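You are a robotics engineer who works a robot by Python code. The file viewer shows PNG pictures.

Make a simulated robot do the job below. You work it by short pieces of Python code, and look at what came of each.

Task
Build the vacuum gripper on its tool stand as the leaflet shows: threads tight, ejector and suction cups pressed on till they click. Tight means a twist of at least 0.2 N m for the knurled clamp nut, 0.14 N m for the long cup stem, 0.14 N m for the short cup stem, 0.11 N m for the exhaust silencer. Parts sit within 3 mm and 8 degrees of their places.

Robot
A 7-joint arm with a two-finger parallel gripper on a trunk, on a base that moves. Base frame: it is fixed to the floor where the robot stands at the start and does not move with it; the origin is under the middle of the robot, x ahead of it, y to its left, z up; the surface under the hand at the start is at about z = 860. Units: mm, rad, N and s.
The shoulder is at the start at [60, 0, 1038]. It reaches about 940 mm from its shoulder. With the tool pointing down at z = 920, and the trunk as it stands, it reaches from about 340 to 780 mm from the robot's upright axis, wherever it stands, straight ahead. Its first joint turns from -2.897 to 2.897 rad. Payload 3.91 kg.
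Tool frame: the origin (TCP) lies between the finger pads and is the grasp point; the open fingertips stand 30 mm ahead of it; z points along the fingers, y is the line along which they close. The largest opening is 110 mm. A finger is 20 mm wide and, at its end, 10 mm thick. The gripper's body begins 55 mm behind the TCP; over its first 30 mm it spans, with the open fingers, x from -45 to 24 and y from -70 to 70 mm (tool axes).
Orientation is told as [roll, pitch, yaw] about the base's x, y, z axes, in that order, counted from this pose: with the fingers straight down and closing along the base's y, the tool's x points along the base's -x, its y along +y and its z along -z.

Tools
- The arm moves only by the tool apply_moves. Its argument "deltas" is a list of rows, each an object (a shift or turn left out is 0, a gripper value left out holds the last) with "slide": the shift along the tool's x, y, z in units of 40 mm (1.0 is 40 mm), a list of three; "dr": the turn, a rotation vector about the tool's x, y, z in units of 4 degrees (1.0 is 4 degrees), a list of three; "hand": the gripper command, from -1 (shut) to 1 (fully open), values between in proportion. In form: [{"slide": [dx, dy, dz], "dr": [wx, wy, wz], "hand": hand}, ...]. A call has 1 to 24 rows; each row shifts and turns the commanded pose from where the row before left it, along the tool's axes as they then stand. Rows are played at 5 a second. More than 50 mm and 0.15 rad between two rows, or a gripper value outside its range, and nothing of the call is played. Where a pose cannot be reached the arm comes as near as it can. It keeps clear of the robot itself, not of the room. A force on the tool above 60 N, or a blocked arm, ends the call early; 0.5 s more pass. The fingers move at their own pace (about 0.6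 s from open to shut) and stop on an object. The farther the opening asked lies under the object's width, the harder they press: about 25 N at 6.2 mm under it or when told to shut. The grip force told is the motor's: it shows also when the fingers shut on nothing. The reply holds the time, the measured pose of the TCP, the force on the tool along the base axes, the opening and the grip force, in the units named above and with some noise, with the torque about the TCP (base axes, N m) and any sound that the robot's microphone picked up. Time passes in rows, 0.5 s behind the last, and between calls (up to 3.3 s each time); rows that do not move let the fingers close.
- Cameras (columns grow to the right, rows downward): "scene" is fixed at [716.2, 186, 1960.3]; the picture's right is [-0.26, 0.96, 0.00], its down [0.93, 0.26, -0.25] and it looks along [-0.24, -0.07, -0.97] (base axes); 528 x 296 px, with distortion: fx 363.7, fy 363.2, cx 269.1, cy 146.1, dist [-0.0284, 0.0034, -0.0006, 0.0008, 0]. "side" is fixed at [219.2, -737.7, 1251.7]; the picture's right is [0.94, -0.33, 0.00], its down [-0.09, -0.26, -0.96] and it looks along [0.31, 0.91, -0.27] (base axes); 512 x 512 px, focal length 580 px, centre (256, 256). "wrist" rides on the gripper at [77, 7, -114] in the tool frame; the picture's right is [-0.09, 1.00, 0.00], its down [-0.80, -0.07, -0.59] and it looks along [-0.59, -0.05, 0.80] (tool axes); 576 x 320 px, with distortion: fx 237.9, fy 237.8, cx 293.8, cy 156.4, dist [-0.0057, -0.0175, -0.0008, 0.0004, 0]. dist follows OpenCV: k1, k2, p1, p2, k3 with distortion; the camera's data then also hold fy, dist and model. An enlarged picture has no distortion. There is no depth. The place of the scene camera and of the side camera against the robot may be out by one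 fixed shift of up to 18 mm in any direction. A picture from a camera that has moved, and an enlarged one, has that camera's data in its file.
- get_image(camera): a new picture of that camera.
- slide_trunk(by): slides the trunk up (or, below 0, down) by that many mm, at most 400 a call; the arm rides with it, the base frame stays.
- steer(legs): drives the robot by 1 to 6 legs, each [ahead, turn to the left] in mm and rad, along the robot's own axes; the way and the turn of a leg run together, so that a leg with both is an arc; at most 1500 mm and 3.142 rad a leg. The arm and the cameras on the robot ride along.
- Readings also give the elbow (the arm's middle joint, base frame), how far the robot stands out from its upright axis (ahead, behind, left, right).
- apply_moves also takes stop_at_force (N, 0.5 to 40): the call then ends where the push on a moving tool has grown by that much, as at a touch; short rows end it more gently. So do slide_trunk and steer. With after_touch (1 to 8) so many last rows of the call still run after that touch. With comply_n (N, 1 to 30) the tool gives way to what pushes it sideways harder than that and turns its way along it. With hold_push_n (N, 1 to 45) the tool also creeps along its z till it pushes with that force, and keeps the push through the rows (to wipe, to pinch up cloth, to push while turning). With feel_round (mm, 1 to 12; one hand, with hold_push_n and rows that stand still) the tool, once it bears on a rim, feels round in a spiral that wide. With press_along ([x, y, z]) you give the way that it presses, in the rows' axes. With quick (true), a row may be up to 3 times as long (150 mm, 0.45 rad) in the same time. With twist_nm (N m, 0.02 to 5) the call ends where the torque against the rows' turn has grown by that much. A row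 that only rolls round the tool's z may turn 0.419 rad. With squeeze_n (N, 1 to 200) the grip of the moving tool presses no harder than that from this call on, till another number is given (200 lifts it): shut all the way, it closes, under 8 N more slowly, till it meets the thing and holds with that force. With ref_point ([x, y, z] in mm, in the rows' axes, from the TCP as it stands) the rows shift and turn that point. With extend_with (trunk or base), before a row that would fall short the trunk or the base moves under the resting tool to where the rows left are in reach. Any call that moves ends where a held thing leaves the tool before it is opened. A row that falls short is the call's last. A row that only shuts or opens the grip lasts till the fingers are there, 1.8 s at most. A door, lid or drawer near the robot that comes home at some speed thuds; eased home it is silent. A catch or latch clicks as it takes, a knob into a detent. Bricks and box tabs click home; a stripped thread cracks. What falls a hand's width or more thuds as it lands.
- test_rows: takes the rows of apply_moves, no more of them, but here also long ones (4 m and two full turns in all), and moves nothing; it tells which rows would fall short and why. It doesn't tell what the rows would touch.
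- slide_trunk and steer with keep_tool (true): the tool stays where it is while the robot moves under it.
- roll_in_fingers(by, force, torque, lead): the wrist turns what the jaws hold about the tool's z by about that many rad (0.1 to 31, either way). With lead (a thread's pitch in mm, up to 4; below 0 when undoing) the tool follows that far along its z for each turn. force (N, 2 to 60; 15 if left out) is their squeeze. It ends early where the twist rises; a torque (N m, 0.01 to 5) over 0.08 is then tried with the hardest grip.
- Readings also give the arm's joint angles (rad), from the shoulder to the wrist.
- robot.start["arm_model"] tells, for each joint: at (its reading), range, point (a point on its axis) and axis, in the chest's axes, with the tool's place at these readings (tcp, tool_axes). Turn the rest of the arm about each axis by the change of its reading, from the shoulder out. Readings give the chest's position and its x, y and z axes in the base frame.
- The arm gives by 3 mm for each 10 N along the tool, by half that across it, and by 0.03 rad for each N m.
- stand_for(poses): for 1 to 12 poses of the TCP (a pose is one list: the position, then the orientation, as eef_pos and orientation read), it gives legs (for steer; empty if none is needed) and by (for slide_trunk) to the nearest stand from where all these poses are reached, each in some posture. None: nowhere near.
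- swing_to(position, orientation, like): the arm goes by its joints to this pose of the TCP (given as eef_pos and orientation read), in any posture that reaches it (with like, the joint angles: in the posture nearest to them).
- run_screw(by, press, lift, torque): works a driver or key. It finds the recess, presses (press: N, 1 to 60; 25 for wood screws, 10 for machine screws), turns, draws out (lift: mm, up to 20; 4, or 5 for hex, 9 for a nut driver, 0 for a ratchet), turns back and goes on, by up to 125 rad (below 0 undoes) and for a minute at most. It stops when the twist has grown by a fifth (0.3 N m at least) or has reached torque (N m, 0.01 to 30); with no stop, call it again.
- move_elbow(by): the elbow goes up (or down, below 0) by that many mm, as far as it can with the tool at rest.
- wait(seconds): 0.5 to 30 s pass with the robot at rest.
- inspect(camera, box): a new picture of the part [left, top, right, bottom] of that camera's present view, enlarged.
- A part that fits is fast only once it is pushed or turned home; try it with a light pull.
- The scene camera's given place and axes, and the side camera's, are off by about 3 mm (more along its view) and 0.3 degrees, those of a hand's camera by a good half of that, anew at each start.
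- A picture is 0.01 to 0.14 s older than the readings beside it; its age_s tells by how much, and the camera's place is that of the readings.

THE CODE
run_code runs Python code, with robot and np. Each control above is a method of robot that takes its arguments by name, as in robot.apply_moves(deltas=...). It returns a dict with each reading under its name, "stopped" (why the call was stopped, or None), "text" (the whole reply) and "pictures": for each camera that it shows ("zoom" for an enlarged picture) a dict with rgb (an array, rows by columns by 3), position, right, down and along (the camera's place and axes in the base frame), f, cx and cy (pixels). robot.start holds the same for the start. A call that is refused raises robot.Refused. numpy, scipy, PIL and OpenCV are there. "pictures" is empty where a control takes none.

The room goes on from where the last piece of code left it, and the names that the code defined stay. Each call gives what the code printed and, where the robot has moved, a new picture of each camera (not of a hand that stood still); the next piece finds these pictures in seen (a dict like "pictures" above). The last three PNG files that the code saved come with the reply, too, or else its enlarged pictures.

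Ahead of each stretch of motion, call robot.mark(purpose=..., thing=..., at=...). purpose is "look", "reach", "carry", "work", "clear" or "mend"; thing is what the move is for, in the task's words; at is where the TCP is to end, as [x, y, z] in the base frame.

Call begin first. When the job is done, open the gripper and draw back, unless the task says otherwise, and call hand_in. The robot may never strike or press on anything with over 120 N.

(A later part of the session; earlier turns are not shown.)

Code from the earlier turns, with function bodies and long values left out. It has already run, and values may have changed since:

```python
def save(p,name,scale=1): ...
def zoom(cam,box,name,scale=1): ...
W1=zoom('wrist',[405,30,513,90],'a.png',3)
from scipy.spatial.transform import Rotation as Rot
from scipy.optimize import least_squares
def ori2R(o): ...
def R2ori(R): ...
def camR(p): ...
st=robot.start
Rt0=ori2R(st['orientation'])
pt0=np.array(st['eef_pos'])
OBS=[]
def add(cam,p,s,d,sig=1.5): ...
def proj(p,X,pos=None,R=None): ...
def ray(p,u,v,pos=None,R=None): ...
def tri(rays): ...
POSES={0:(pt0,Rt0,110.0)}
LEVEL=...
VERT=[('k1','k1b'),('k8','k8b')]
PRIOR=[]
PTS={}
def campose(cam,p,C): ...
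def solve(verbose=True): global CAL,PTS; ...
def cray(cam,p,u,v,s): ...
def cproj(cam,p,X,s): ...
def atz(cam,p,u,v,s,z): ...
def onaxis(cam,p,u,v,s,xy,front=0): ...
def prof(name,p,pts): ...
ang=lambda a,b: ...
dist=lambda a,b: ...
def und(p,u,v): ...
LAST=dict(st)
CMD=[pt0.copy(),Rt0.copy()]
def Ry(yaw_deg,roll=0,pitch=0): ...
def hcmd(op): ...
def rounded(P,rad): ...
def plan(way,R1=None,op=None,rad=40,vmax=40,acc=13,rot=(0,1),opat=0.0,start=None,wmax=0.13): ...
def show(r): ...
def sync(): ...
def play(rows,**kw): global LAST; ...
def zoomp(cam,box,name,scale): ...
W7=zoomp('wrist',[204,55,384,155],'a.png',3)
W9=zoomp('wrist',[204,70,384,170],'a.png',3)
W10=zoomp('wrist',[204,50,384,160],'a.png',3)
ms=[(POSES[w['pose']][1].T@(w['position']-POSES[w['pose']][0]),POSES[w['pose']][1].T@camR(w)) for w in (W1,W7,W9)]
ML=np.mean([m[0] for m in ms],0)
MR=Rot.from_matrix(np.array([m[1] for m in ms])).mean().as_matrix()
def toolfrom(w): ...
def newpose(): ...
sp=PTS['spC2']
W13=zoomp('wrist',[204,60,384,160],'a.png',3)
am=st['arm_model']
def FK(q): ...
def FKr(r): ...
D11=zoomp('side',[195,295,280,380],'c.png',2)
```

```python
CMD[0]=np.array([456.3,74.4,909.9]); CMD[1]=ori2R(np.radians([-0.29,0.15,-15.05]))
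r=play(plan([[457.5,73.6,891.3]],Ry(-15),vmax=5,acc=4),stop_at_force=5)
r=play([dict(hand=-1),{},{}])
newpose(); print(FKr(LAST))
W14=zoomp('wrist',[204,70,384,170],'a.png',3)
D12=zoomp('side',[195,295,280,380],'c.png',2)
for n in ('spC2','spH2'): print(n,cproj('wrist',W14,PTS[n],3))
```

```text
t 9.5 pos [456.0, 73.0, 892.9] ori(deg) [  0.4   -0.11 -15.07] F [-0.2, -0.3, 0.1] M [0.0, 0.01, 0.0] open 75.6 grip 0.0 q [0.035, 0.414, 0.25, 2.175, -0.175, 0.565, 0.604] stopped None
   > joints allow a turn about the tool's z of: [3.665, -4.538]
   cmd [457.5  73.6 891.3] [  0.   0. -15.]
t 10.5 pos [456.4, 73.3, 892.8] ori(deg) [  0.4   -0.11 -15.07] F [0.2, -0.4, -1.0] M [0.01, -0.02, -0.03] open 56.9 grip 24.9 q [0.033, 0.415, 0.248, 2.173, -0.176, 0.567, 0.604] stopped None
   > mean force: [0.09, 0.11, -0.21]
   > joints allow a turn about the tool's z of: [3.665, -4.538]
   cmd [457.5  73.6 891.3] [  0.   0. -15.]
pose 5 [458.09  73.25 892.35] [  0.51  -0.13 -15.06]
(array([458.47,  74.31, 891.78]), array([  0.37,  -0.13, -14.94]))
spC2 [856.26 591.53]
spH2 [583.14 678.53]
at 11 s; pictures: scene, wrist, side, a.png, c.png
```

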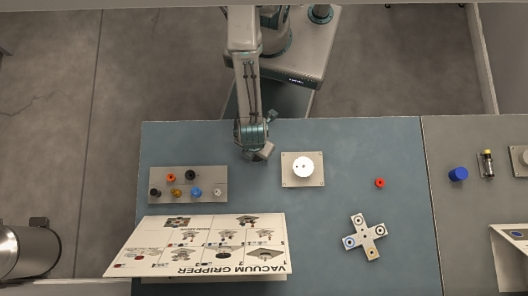

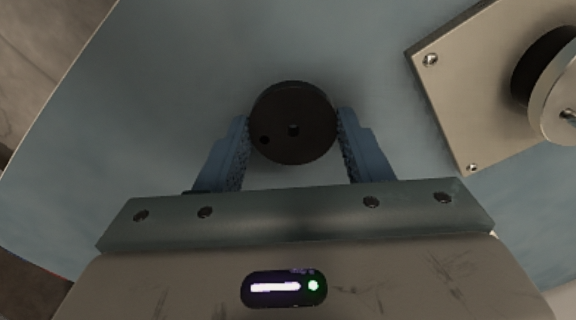

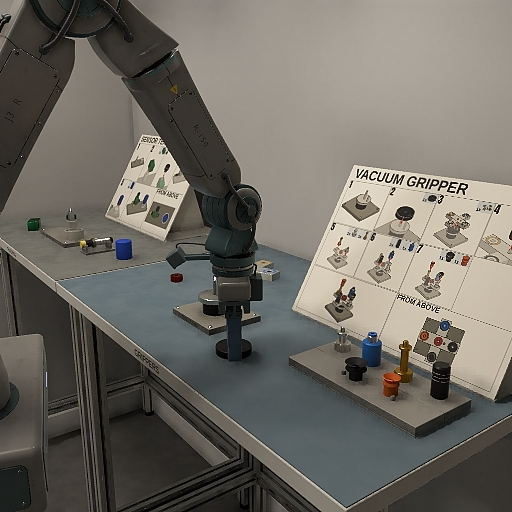

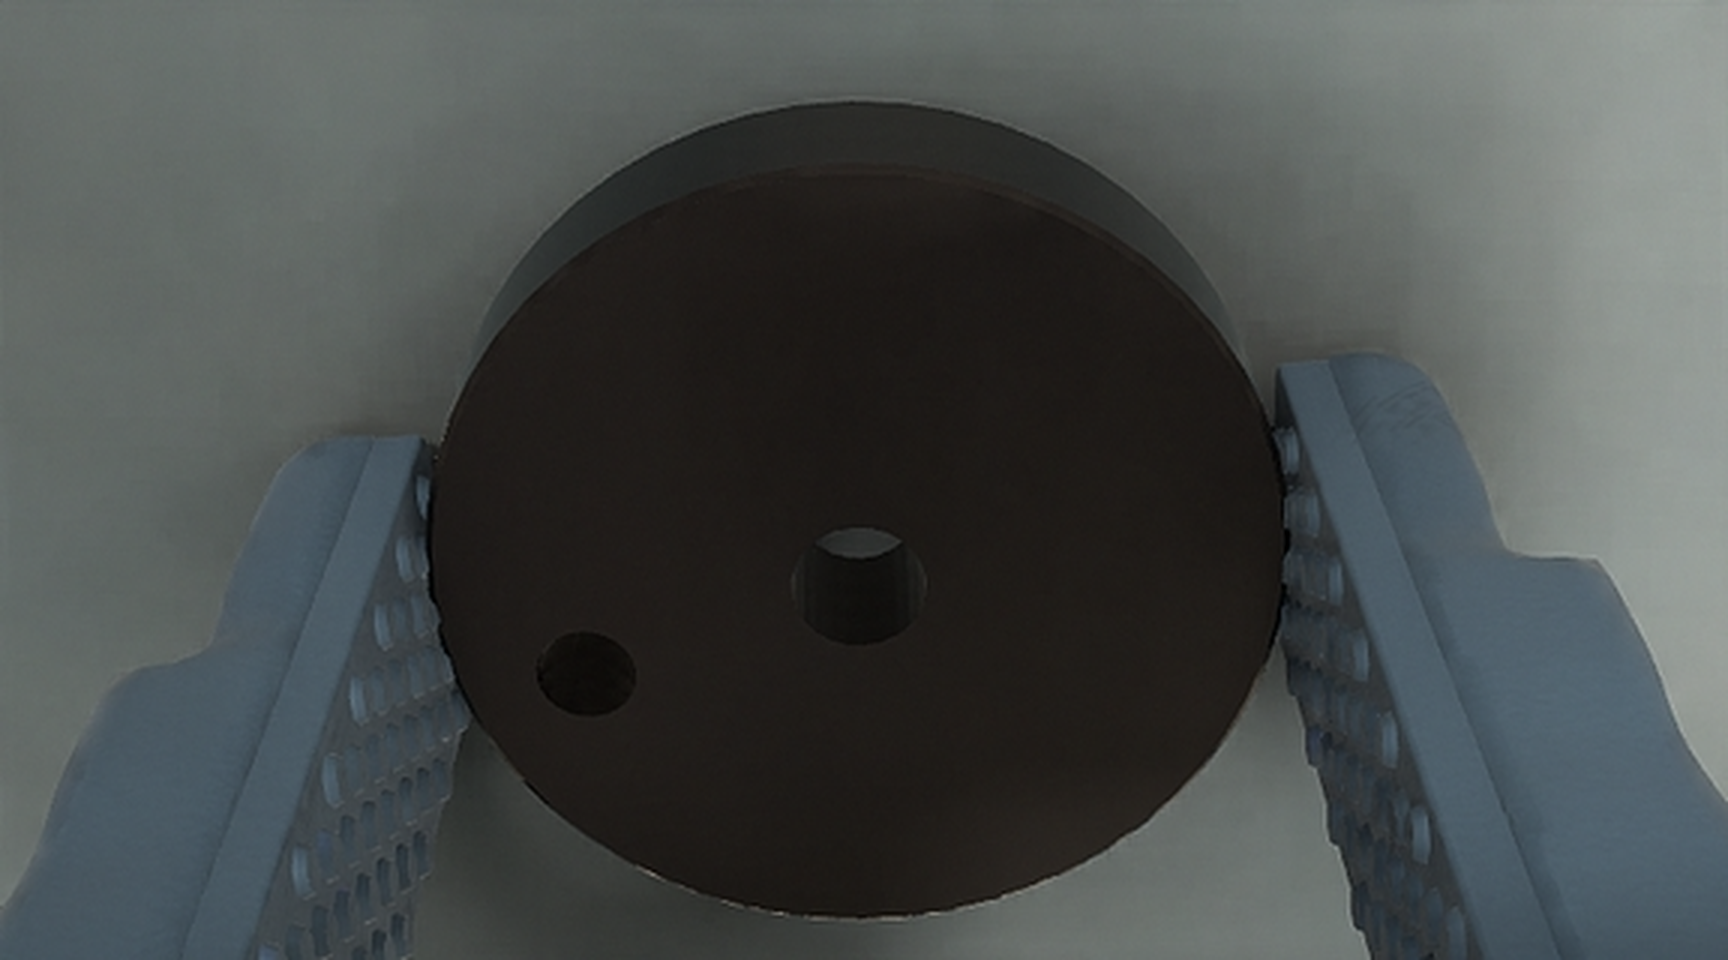

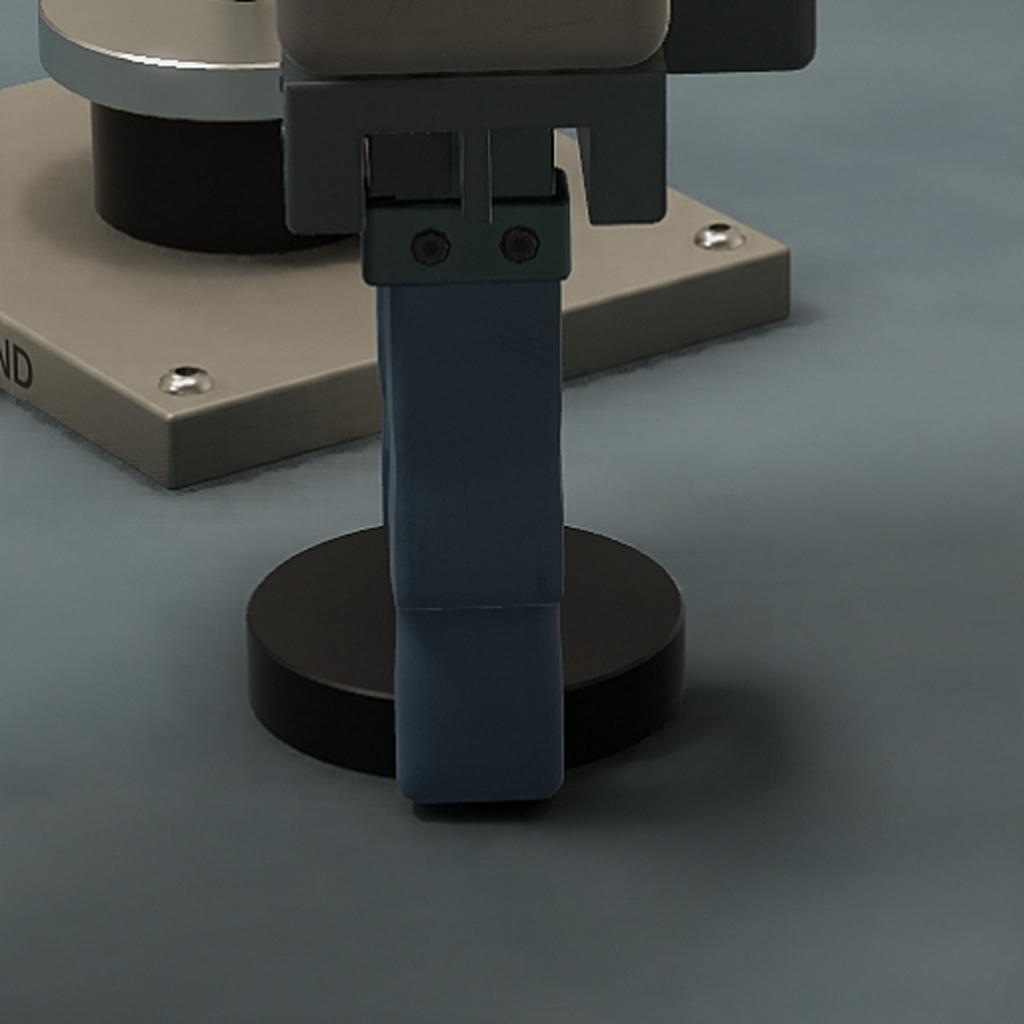

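```python
r=play(plan([CMD[0]+[0,0,7]],vmax=3,acc=2)+[{},{},{},{}])
newpose(); print(FKr(LAST))
W15=zoomp('wrist',[204,70,384,170],'a.png',3)
D13=zoomp('side',[195,295,280,380],'c.png',2)
```

```text
t 12.2 pos [458.7, 73.3, 899.8] ori(deg) [  0.4   -0.11 -15.07] F [-0.3, -0.9, 0.2] M [-0.02, 0.0, -0.02] open 56.9 grip 25.0 q [0.038, 0.398, 0.253, 2.169, -0.168, 0.586, 0.597] stopped None
   > mean force: [0.16, -0.04, -0.62]
   > joints allow a turn about the tool's z of: [3.665, -4.538]
   cmd [457.5  73.6 898.3] [  0.   0. -15.]
pose 6 [458.68  74.68 900.18] [  0.4   -0.15 -15.03]
(array([458.85,  74.18, 899.53]), array([  0.39,  -0.22, -14.97]))
at 12 s; pictures: scene, wrist, side, a.png, c.png
```

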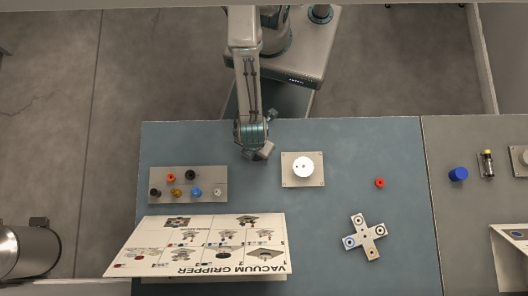

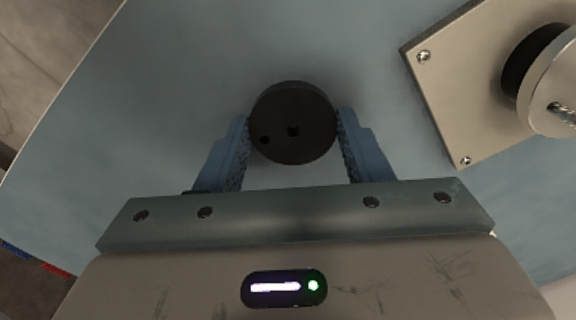

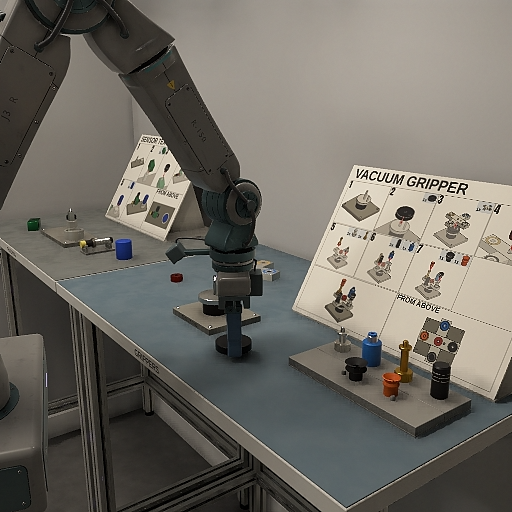

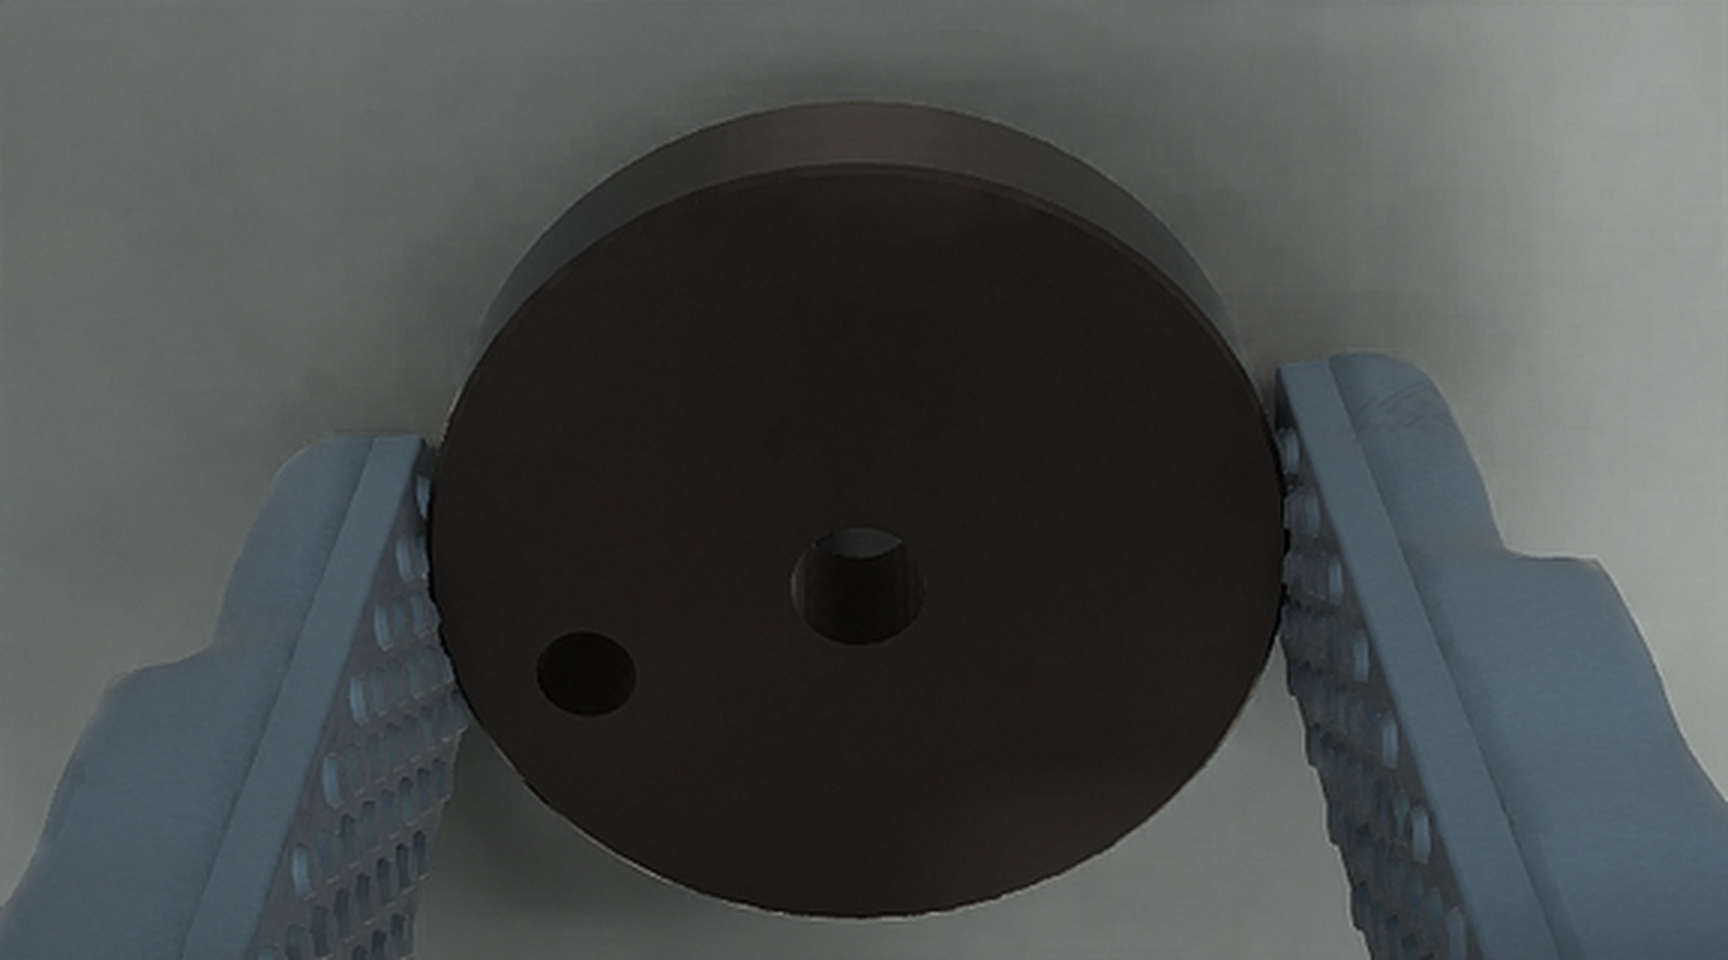

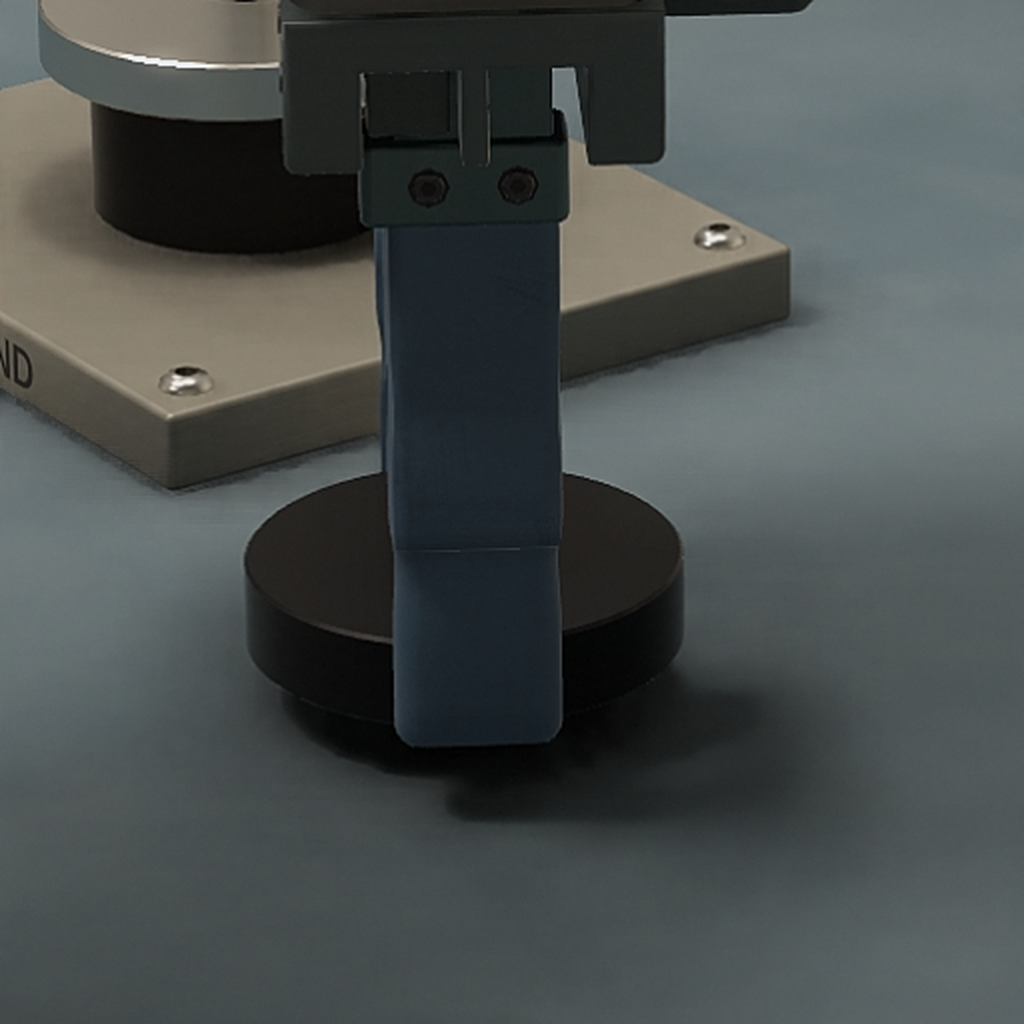

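```python
import inspect as _i
def Rz(d): return Rot.from_euler('z',d,degrees=True).as_matrix()
CMD[0]=np.array([457.8,73.7,899.6]); CMD[1]=ori2R(np.radians([0.35,-0.05,-15.05]))
sd_=PTS['stud']
robot.mark(purpose='carry',thing='black spacer disc',at=[sd_[0],sd_[1],937.5])
T=sd_+[0.2,0,0]
rows=plan([[457.8,73.7,993],[T[0],T[1],995],[T[0],T[1],978]],Rz(17.3)@CMD[1],rad=[65,22],rot=(.1,.85),vmax=28,acc=8)
r=play(rows+[{}])
newpose(); print(FKr(LAST))
W16=zoomp('wrist',[184,25,404,165],'a.png',3)
D14=zoomp('side',[173,235,258,320],'c.png',2)
```

```text
t 14.9 pos [470.5, 228.3, 976.9] ori(deg) [ 0.06 -0.23  2.06] F [0.1, 0.3, 0.2] M [-0.01, 0.01, 0.03] open 56.9 grip 24.8 q [-0.192, 0.401, 0.389, 1.887, -0.194, 0.887, 0.639] stopped None
   > joints allow a turn about the tool's z of: [3.491, -4.363]
   cmd [470.62 226.94 978.  ] [ 0.35 -0.05  2.25]
pose 7 [471.55 227.73 978.59] [ 0.14 -0.13  2.04]
(array([471.23, 228.39, 977.43]), array([-0.  , -0.19,  2.12]))
at 15 s; pictures: scene, wrist, side, a.png, c.png
```

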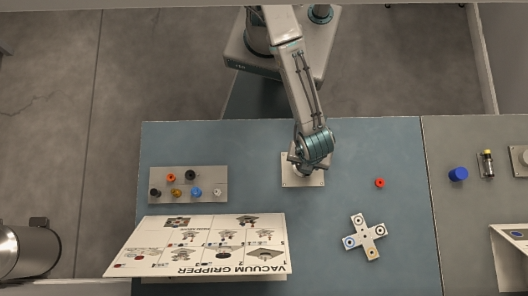

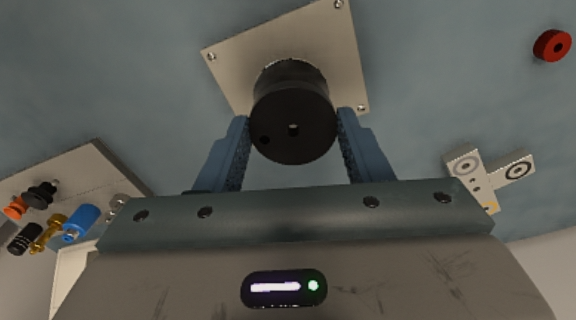

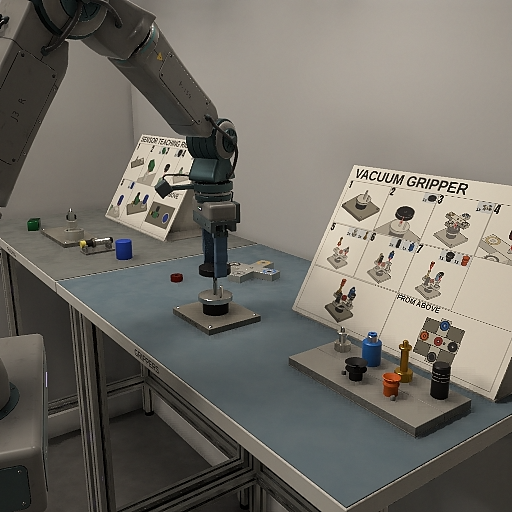

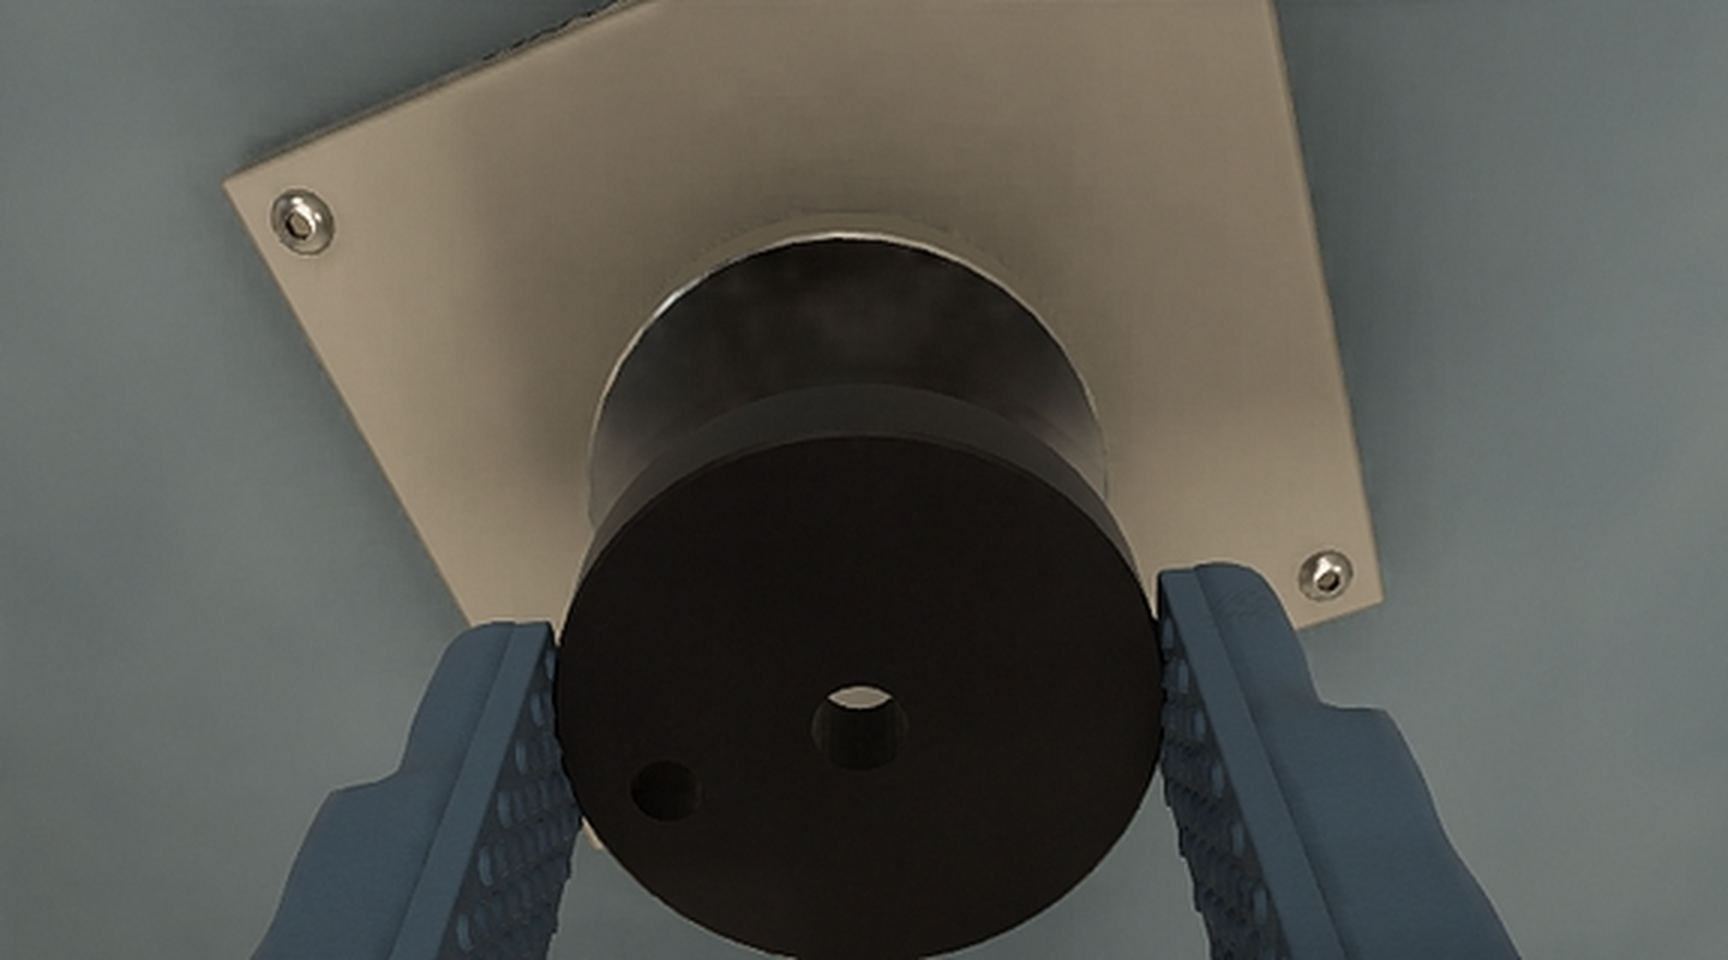

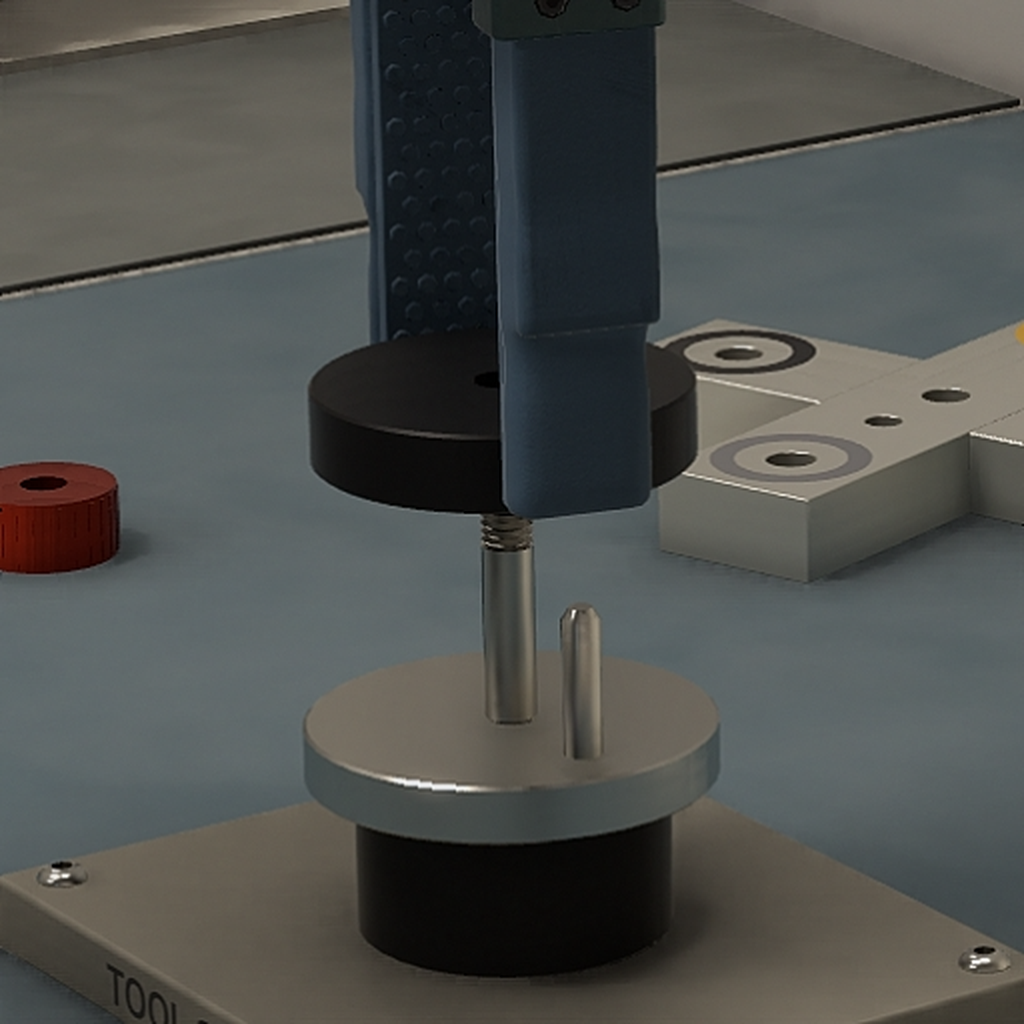

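```python
W17=zoomp('wrist',[480,18,576,75],'a.png',2)
W18=zoomp('wrist',[430,135,560,215],'b.png',2)
W19=zoomp('wrist',[0,135,200,260],'c.png',3)
print(cproj('wrist',W17,PTS['nut'],2),[(n,cproj('wrist',W18,PTS[n],2)) for n in ('cGrey','cC','cBlack')],[(n,cproj('wrist',W19,PTS[n],3)) for n in ('ej','lng','sil','peg1')])
```

```text
[862.25 342.23] [('cGrey', array([317.85, 243.17])), ('cC', array([403.56, 423.31])), ('cBlack', array([741.05, 279.64]))] [('ej', array([696.07, 753.57])), ('lng', array([399.06, 873.86])), ('sil', array([231.95, 874.64])), ('peg1', array([598.45, 358.55]))]
at 15 s; pictures: a.png, b.png, c.png
```

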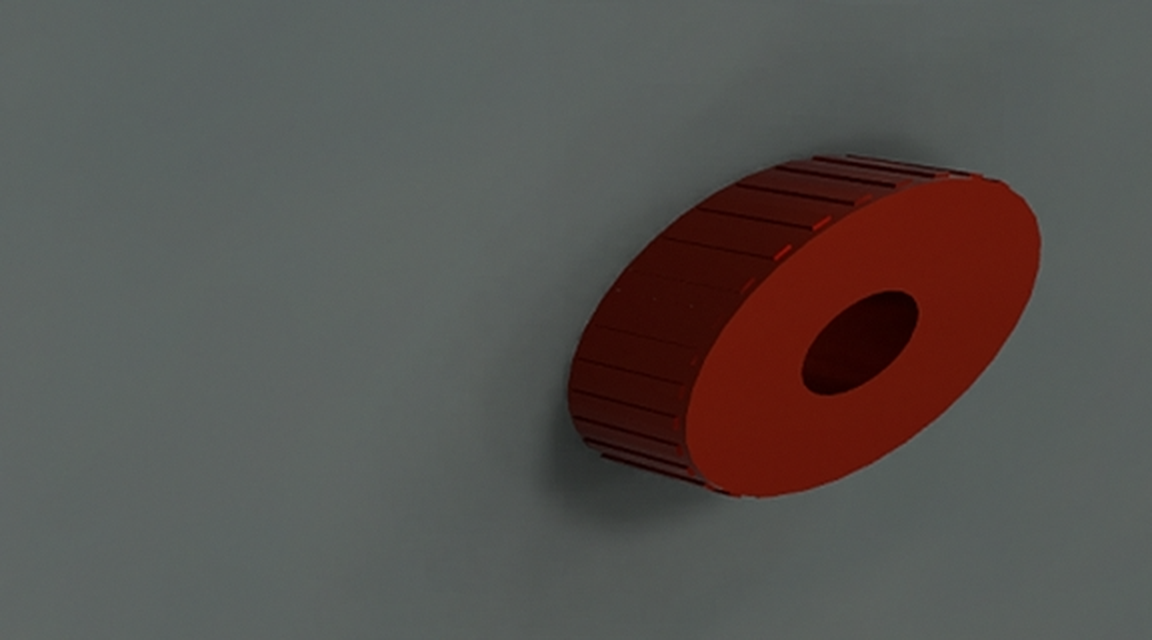

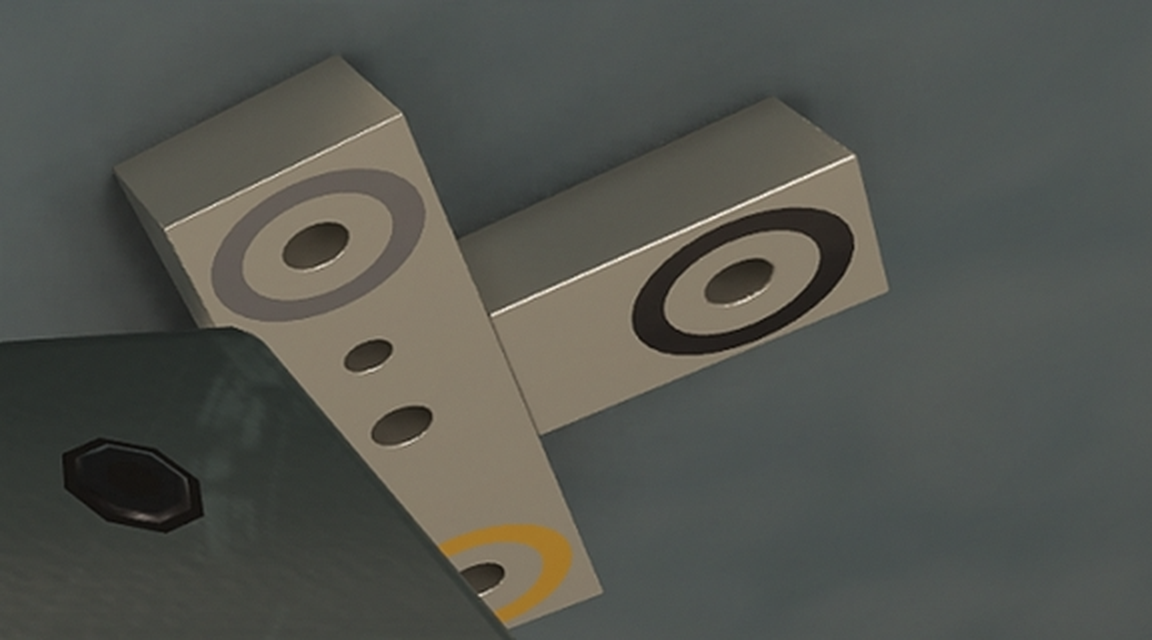

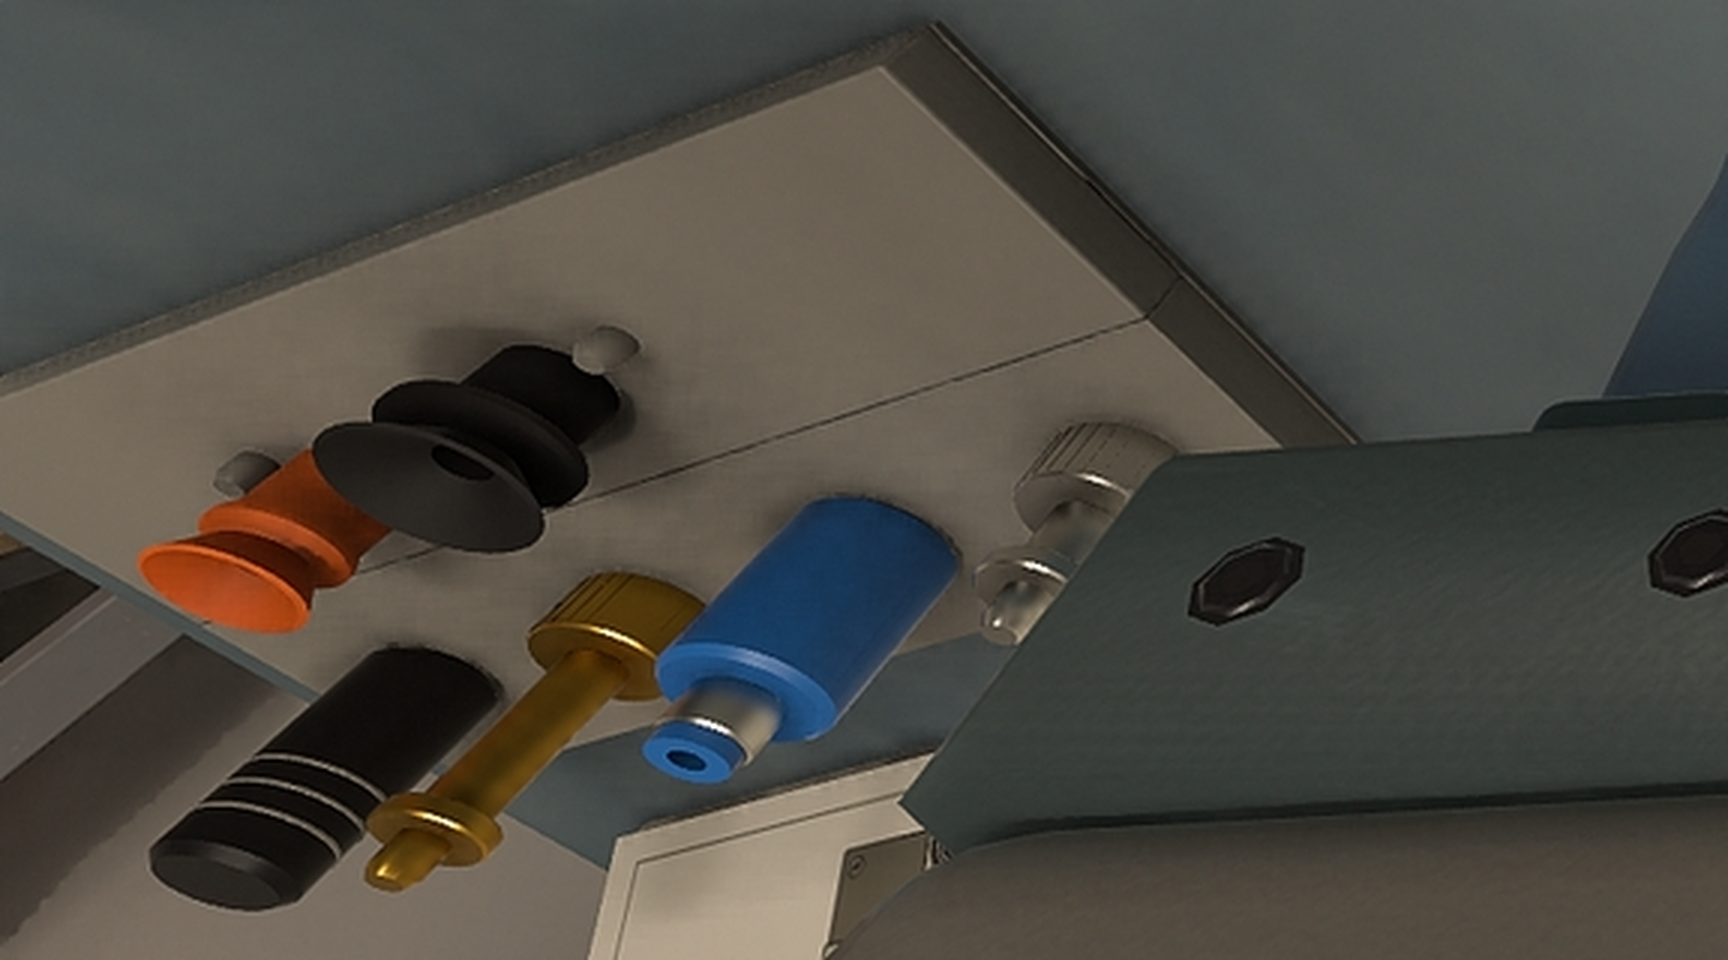

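```python
MEAS={0:[(pt0,Rt0)],1:[POSES[1][:2]],2:[POSES[2][:2]],3:[(np.array([462.0,132.8,996.7]),ori2R([-.005,-.002,-.12]))],
 4:[(np.array([455.4,75.3,910.1]),ori2R(np.radians([-.34,0,-15.01]))),(np.array([456.3,74.48,909.84]),ori2R(np.radians([-.29,.15,-15.05])))],
 7:[(np.array(LAST['eef_pos']),ori2R(LAST['orientation'])),(FKr(LAST)[0],ori2R(np.radians(FKr(LAST)[1])))]}
for k,w in ((0,W1),(1,W7),(2,W9)): POSES[k]=(*toolfrom(w),POSES[k][2])
def newpose():
    w=robot.get_image(camera='wrist')['pictures']['wrist']
    k=max(POSES)+1; POSES[k]=(*toolfrom(w),LAST['opening']); f=FKr(LAST)
    MEAS[k]=[(np.array(LAST['eef_pos']),ori2R(LAST['orientation'])),(f[0],ori2R(np.radians(f[1])))]
    print('pose',k,'cam',POSES[k][0],np.degrees(R2ori(POSES[k][1])),'fk',*f); return k
def solve(verbose=True):
    global CAL,PTS
    cnt={}
    for o in OBS: cnt.setdefault(o[2],[]).append(o)
    names=[n for n in cnt if n[0]!='F' and len(cnt[n])>1]
    pk=sorted({o[1]['pose'] for o in OBS if 'pose' in o[1] and (o[0]=='wrist' or o[2][0] in 'FT')})
    X0=[PTS[n] if n in PTS else tri([ray(o[1],o[3],o[4],*campose(o[0],o[1],CAL)) for o in cnt[n]])[0] for n in names]
    nb=24+6*len(pk); sc=np.array([1,1,1,1e-3,1e-3,1e-3])
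    def unpack(x):
        C=dict(shift=x[:3],scene=x[3:9]*sc,side=x[9:15]*sc,wrist=x[15:21]*sc,fin=x[21:24],pose={k:x[24+6*i:30+6*i]*sc for i,k in enumerate(pk)})
        return C,{n:x[nb+3*i:nb+3*i+3] for i,n in enumerate(names)}
    groups={}
    for o in OBS:
        if o[2] in names or o[2][0]=='F': groups.setdefault(id(o[1]),[]).append(o)
    order=[o for g in groups.values() for o in g]
    mm={k:np.array([np.zeros(6)]+[np.r_[p-POSES[k][0],1e3*Rot.from_matrix(R@POSES[k][1].T).as_rotvec()] for p,R in MEAS.get(k,[])]) for k in pk}
    def res(x):
        C,P=unpack(x); r=[]
        for g in groups.values():
            cam,p=g[0][:2]; pos,R=campose(cam,p,C); Xs=[]
            for o in g:
                n=o[2]
                if n[0]=='F':
                    pt,Rt,op=POSES[p['pose']]; e=C['pose'][p['pose']]
                    l=np.array([(1 if n[1]=='+' else -1)*(10+C['fin'][0]),(1 if n[2]=='+' else -1)*(op/2+C['fin'][1]),30+C['fin'][2]])
                    Xs.append(pt+e[:3]+Rot.from_rotvec(e[3:]).as_matrix()@Rt@l)
                else: Xs.append(P[n])
            uv=proj(p,np.array(Xs),pos,R)
            r.append(((uv-np.array([o[3:5] for o in g]))/np.array([[o[5]] for o in g])).ravel())
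        r+= [x[:3]/9,x[3:6]/[2.5,2.5,5],x[6:9]/4.5,x[9:12]/[2.5,5,2.5],x[12:15]/4.5,x[15:18]/1.7,x[18:21]/2.7,(x[21:24]-[0,1,0])/[.4,.8,.4]]
        for i,k in enumerate(pk): r.append(((x[24+6*i:30+6*i]-mm[k])/[.9,.9,.9,1.8,1.8,1.8]).ravel())
        for L in LEVEL:
            z=np.array([P[n][2] for n in L if n in P]); r.append((z-z.mean())/.05)
        for a,b in VERT: r.append((P[a]-P[b])[:2]/.3)
        for n,ax,v,s in PRIOR: r.append(np.atleast_1d((P[n]@np.asarray(ax,float)-v)/s))
        return np.concatenate(r)
    x0=np.concatenate([np.zeros(nb),np.ravel(X0)])
    s=least_squares(res,x0,method='lm',xtol=1e-7,ftol=1e-6)
    CAL,PTS=unpack(s.x)
    print('cost',round(s.cost,1),len(s.fun)-len(x0),s.x[15:24])
    for i,o in enumerate(order):
        if np.abs(s.fun[2*i:2*i+2]).max()>2.5: print('bad',o[0],o[1].get('pose'),o[2],s.fun[2*i:2*i+2])
    for n in names:
        if verbose is True or (verbose and n in verbose): print(n,PTS[n])
    print('tool',pk[-1],*truetool(pk[-1],True))
def truetool(k,deg=False):
    e=CAL['pose'].get(k,np.zeros(6)); R=Rot.from_rotvec(e[3:]).as_matrix()@POSES[k][1]
    return POSES[k][0]+e[:3],(np.degrees(R2ori(R)) if deg else R)
add('wrist',W13,3,dict(spC2=(864,581),spH2=(615,662)),2)
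add('wrist',W16,3,dict(stA=(226,184),stC=(1383,601),spC3=(859,728)),2)
add('side',D14,2,dict(spC3=(502,380)))
add('wrist',W17,2,dict(nut=(860,343)),2)
add('wrist',W18,2,dict(cGrey=(316,246),cPin=(368,356),cC=(402,426),cBlack=(740,282),k1=(166,229),k2=(402,113),k3=(855,155),k4=(889,290),k5=(603,591),k1b=(115,169)),1.5)
add('wrist',W19,3,dict(ej=(686,759),lng=(388,880),sil=(221,880),sht=(998,634),bcup=(428,487),ocup=(223,587)),2.5)
solve(['spC3','stud','pin','k1b','cC','nut','sht','lng','ej','sil','bcup','ocup'])
h=atz('wrist',W16,667,791,3,PTS['spC3'][2]); print(h,np.degrees(np.arctan2(*(h-PTS['spC3'])[1::-1])),ang('stB','stA'))
```

```text
cost 48.4 280 [ 0.44  0.7   0.89 -1.4   3.63  1.13 -0.17  1.06 -0.04]
bad wrist 1 F-+ [-0.19 -2.79]
stud [469.95 227.08 941.16]
pin [475.85 207.9  928.06]
cC [616.5  454.25 875.8 ]
sil [ 663.79 -173.1   919.74]
lng [ 646.2  -115.79  931.76]
ej [628.46 -58.84 922.12]
sht [610.98  -1.53 912.12]
bcup [584.56 -92.78 899.07]
ocup [ 607.08 -146.88  899.15]
nut [446.46 465.85 872.91]
k1b [572.45 401.68 860.34]
spC3 [470.15 228.38 957.74]
tool 7 [471.09 228.37 977.63] [ 0.13 -0.15  2.1 ]
[476.15 209.39 957.74] -72.48737611763865 -72.97546585381097
at 15 s; pictures: none, as the robot has not moved
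```

```python
def rel(steps,yaw=None,hand=None):
    rows=[];R=CMD[1].copy()
    for i,s in enumerate(steps):
        row=dict(slide=(R.T@np.array(s,float)/40).tolist())
        if yaw is not None and i<len(yaw):
            w=np.array([0,0,yaw[i]],float) if np.ndim(yaw[i])==0 else np.array(yaw[i],float)
            row['dr']=(R.T@w/4).tolist(); R=Rot.from_rotvec(np.radians(w)).as_matrix()@R
        rows.append(row)
    if hand is not None: rows[0]['hand']=hand
    return rows
steps=[[-.2,-1.1,-1.5],[0,-.2,-1.5]]+[[0,0,-1.5]]*3+[[0,0,-3]]*3+[[0,0,-1.5]]*3+[[0,0,-4]]*4+[[0,0,-2],[0,0,-1],[0,0,-1],[0,0,-.8],[0,0,-.8]]
print(np.sum(steps,0))
r=play(rel(steps,yaw=[-.3]),stop_at_force=4)
newpose()
D15=zoomp('side',[173,245,258,330],'c.png',2)
```

```text
[ -0.2  -1.3 -42.6]
t 17.2 pos [469.5, 225.5, 964.9] ori(deg) [ 0.06 -0.29  2.06] F [0.4, 0.8, 0.9] M [0.02, 0.0, 0.01] open 56.9 grip 24.8 q [-0.195, 0.417, 0.38, 1.906, -0.202, 0.85, 0.644] stopped stopped in row 9: the force on the tool changed by as much as was asked; the commanded pose now lies on the row's line, as far along as the tool got
   > joints allow a turn about the tool's z of: [3.491, -4.363]
   > stopped in row 9: the force on the tool changed by as much as was asked; the commanded pose now lies on the row's line, as far along as the tool got
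   cmd [470.42 225.64 935.4 ] [ 0.35 -0.05  1.95]
pose 8 cam [469.21 226.33 965.36] [ 0.22 -0.12  2.  ] fk [470.98 226.1  964.47] [ 0.12 -0.29  1.99]
at 17 s; pictures: scene, wrist, side, c.png
```

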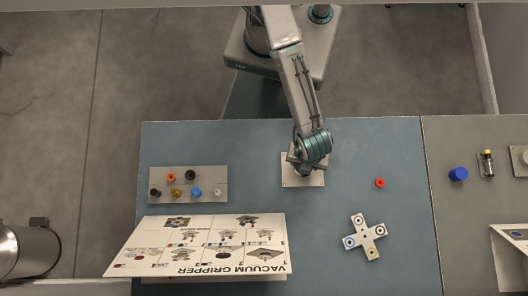

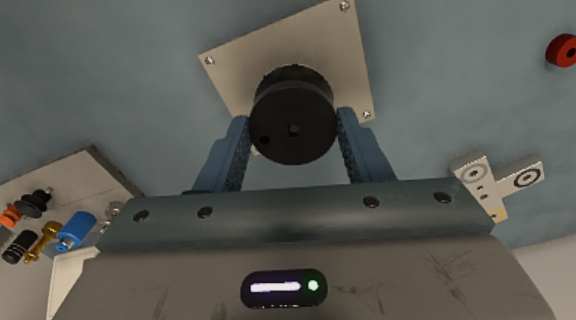

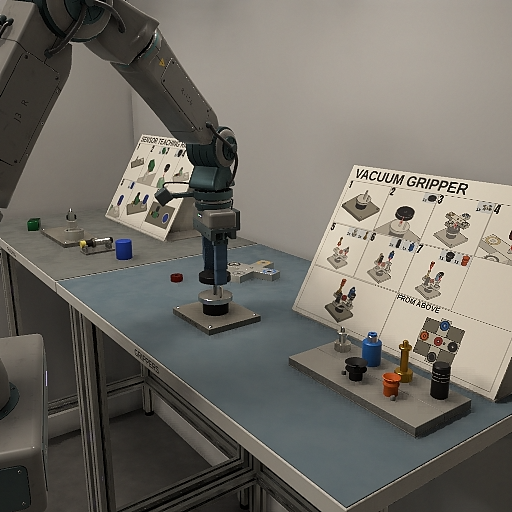

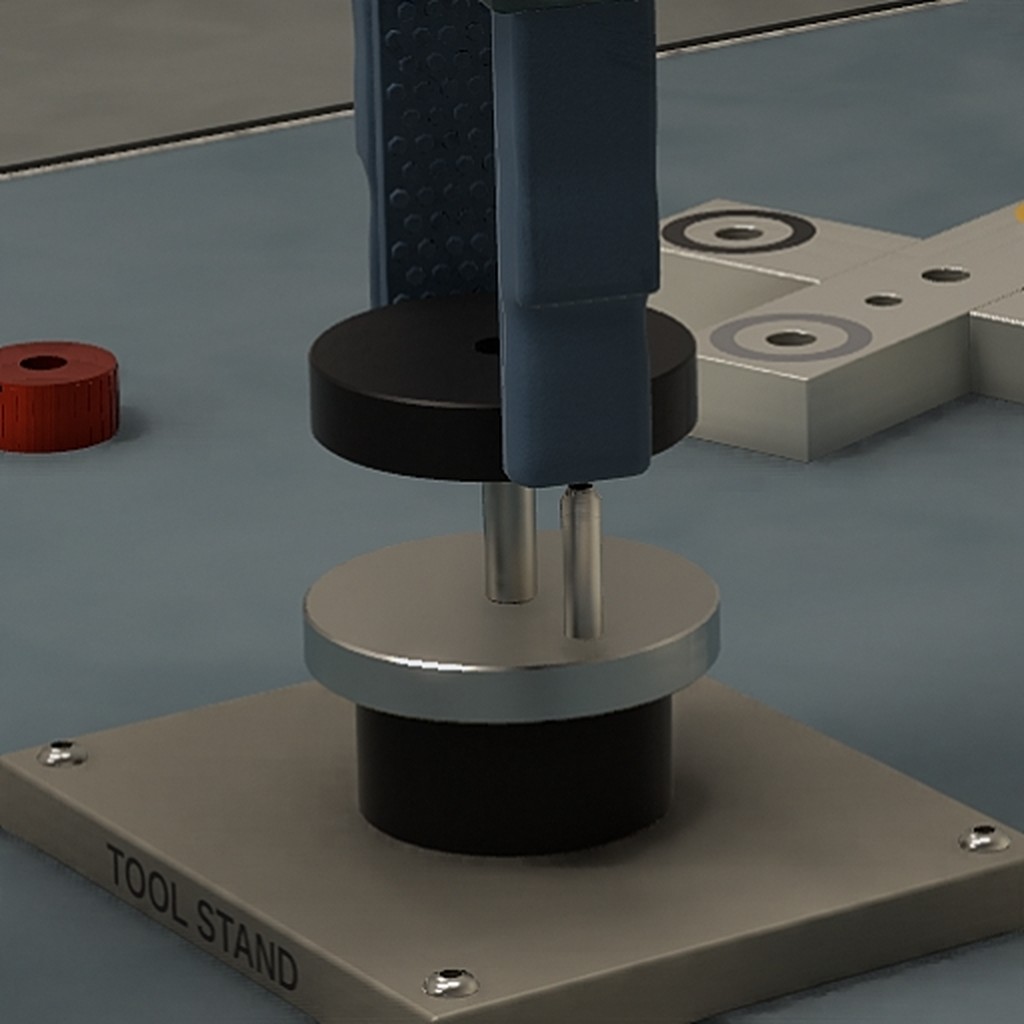

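```python
CMD[0]=np.array([470.3,226.2,964.9]); CMD[1]=ori2R(np.radians([0.15,-0.2,2.0]))
steps=[[.35,.3,-1.5]]+[[0,0,-1.5]]*4+[[0,0,-3.5]]*5+[[0,0,-1.5],[0,0,-1],[0,0,-1],[0,0,-.8],[0,0,-.8]]
print(np.sum(steps,0))
r=play(rel(steps),stop_at_force=6)
newpose()
D15=zoomp('side',[173,245,258,330],'c.png',2)
```

```text
[  0.35   0.3  -30.1 ]
t 18.4 pos [469.7, 225.4, 964.4] ori(deg) [ 0.06 -0.23  2.06] F [0.1, -0.4, -0.4] M [-0.02, -0.02, 0.01] open 56.9 grip 24.7 q [-0.195, 0.417, 0.38, 1.906, -0.202, 0.85, 0.644] stopped stopped in row 3: the force on the tool changed by as much as was asked; the commanded pose now lies on the row's line, as far along as the tool got
   > joints allow a turn about the tool's z of: [3.491, -4.363]
   > stopped in row 3: the force on the tool changed by as much as was asked; the commanded pose now lies on the row's line, as far along as the tool got
   cmd [470.65 226.5  934.8 ] [ 0.15 -0.2   2.  ]
pose 9 cam [469.47 226.3  964.83] [ 0.22 -0.1   1.98] fk [471.1  226.15 964.4 ] [ 0.12 -0.29  1.98]
at 18 s; pictures: scene, wrist, side, c.png
```

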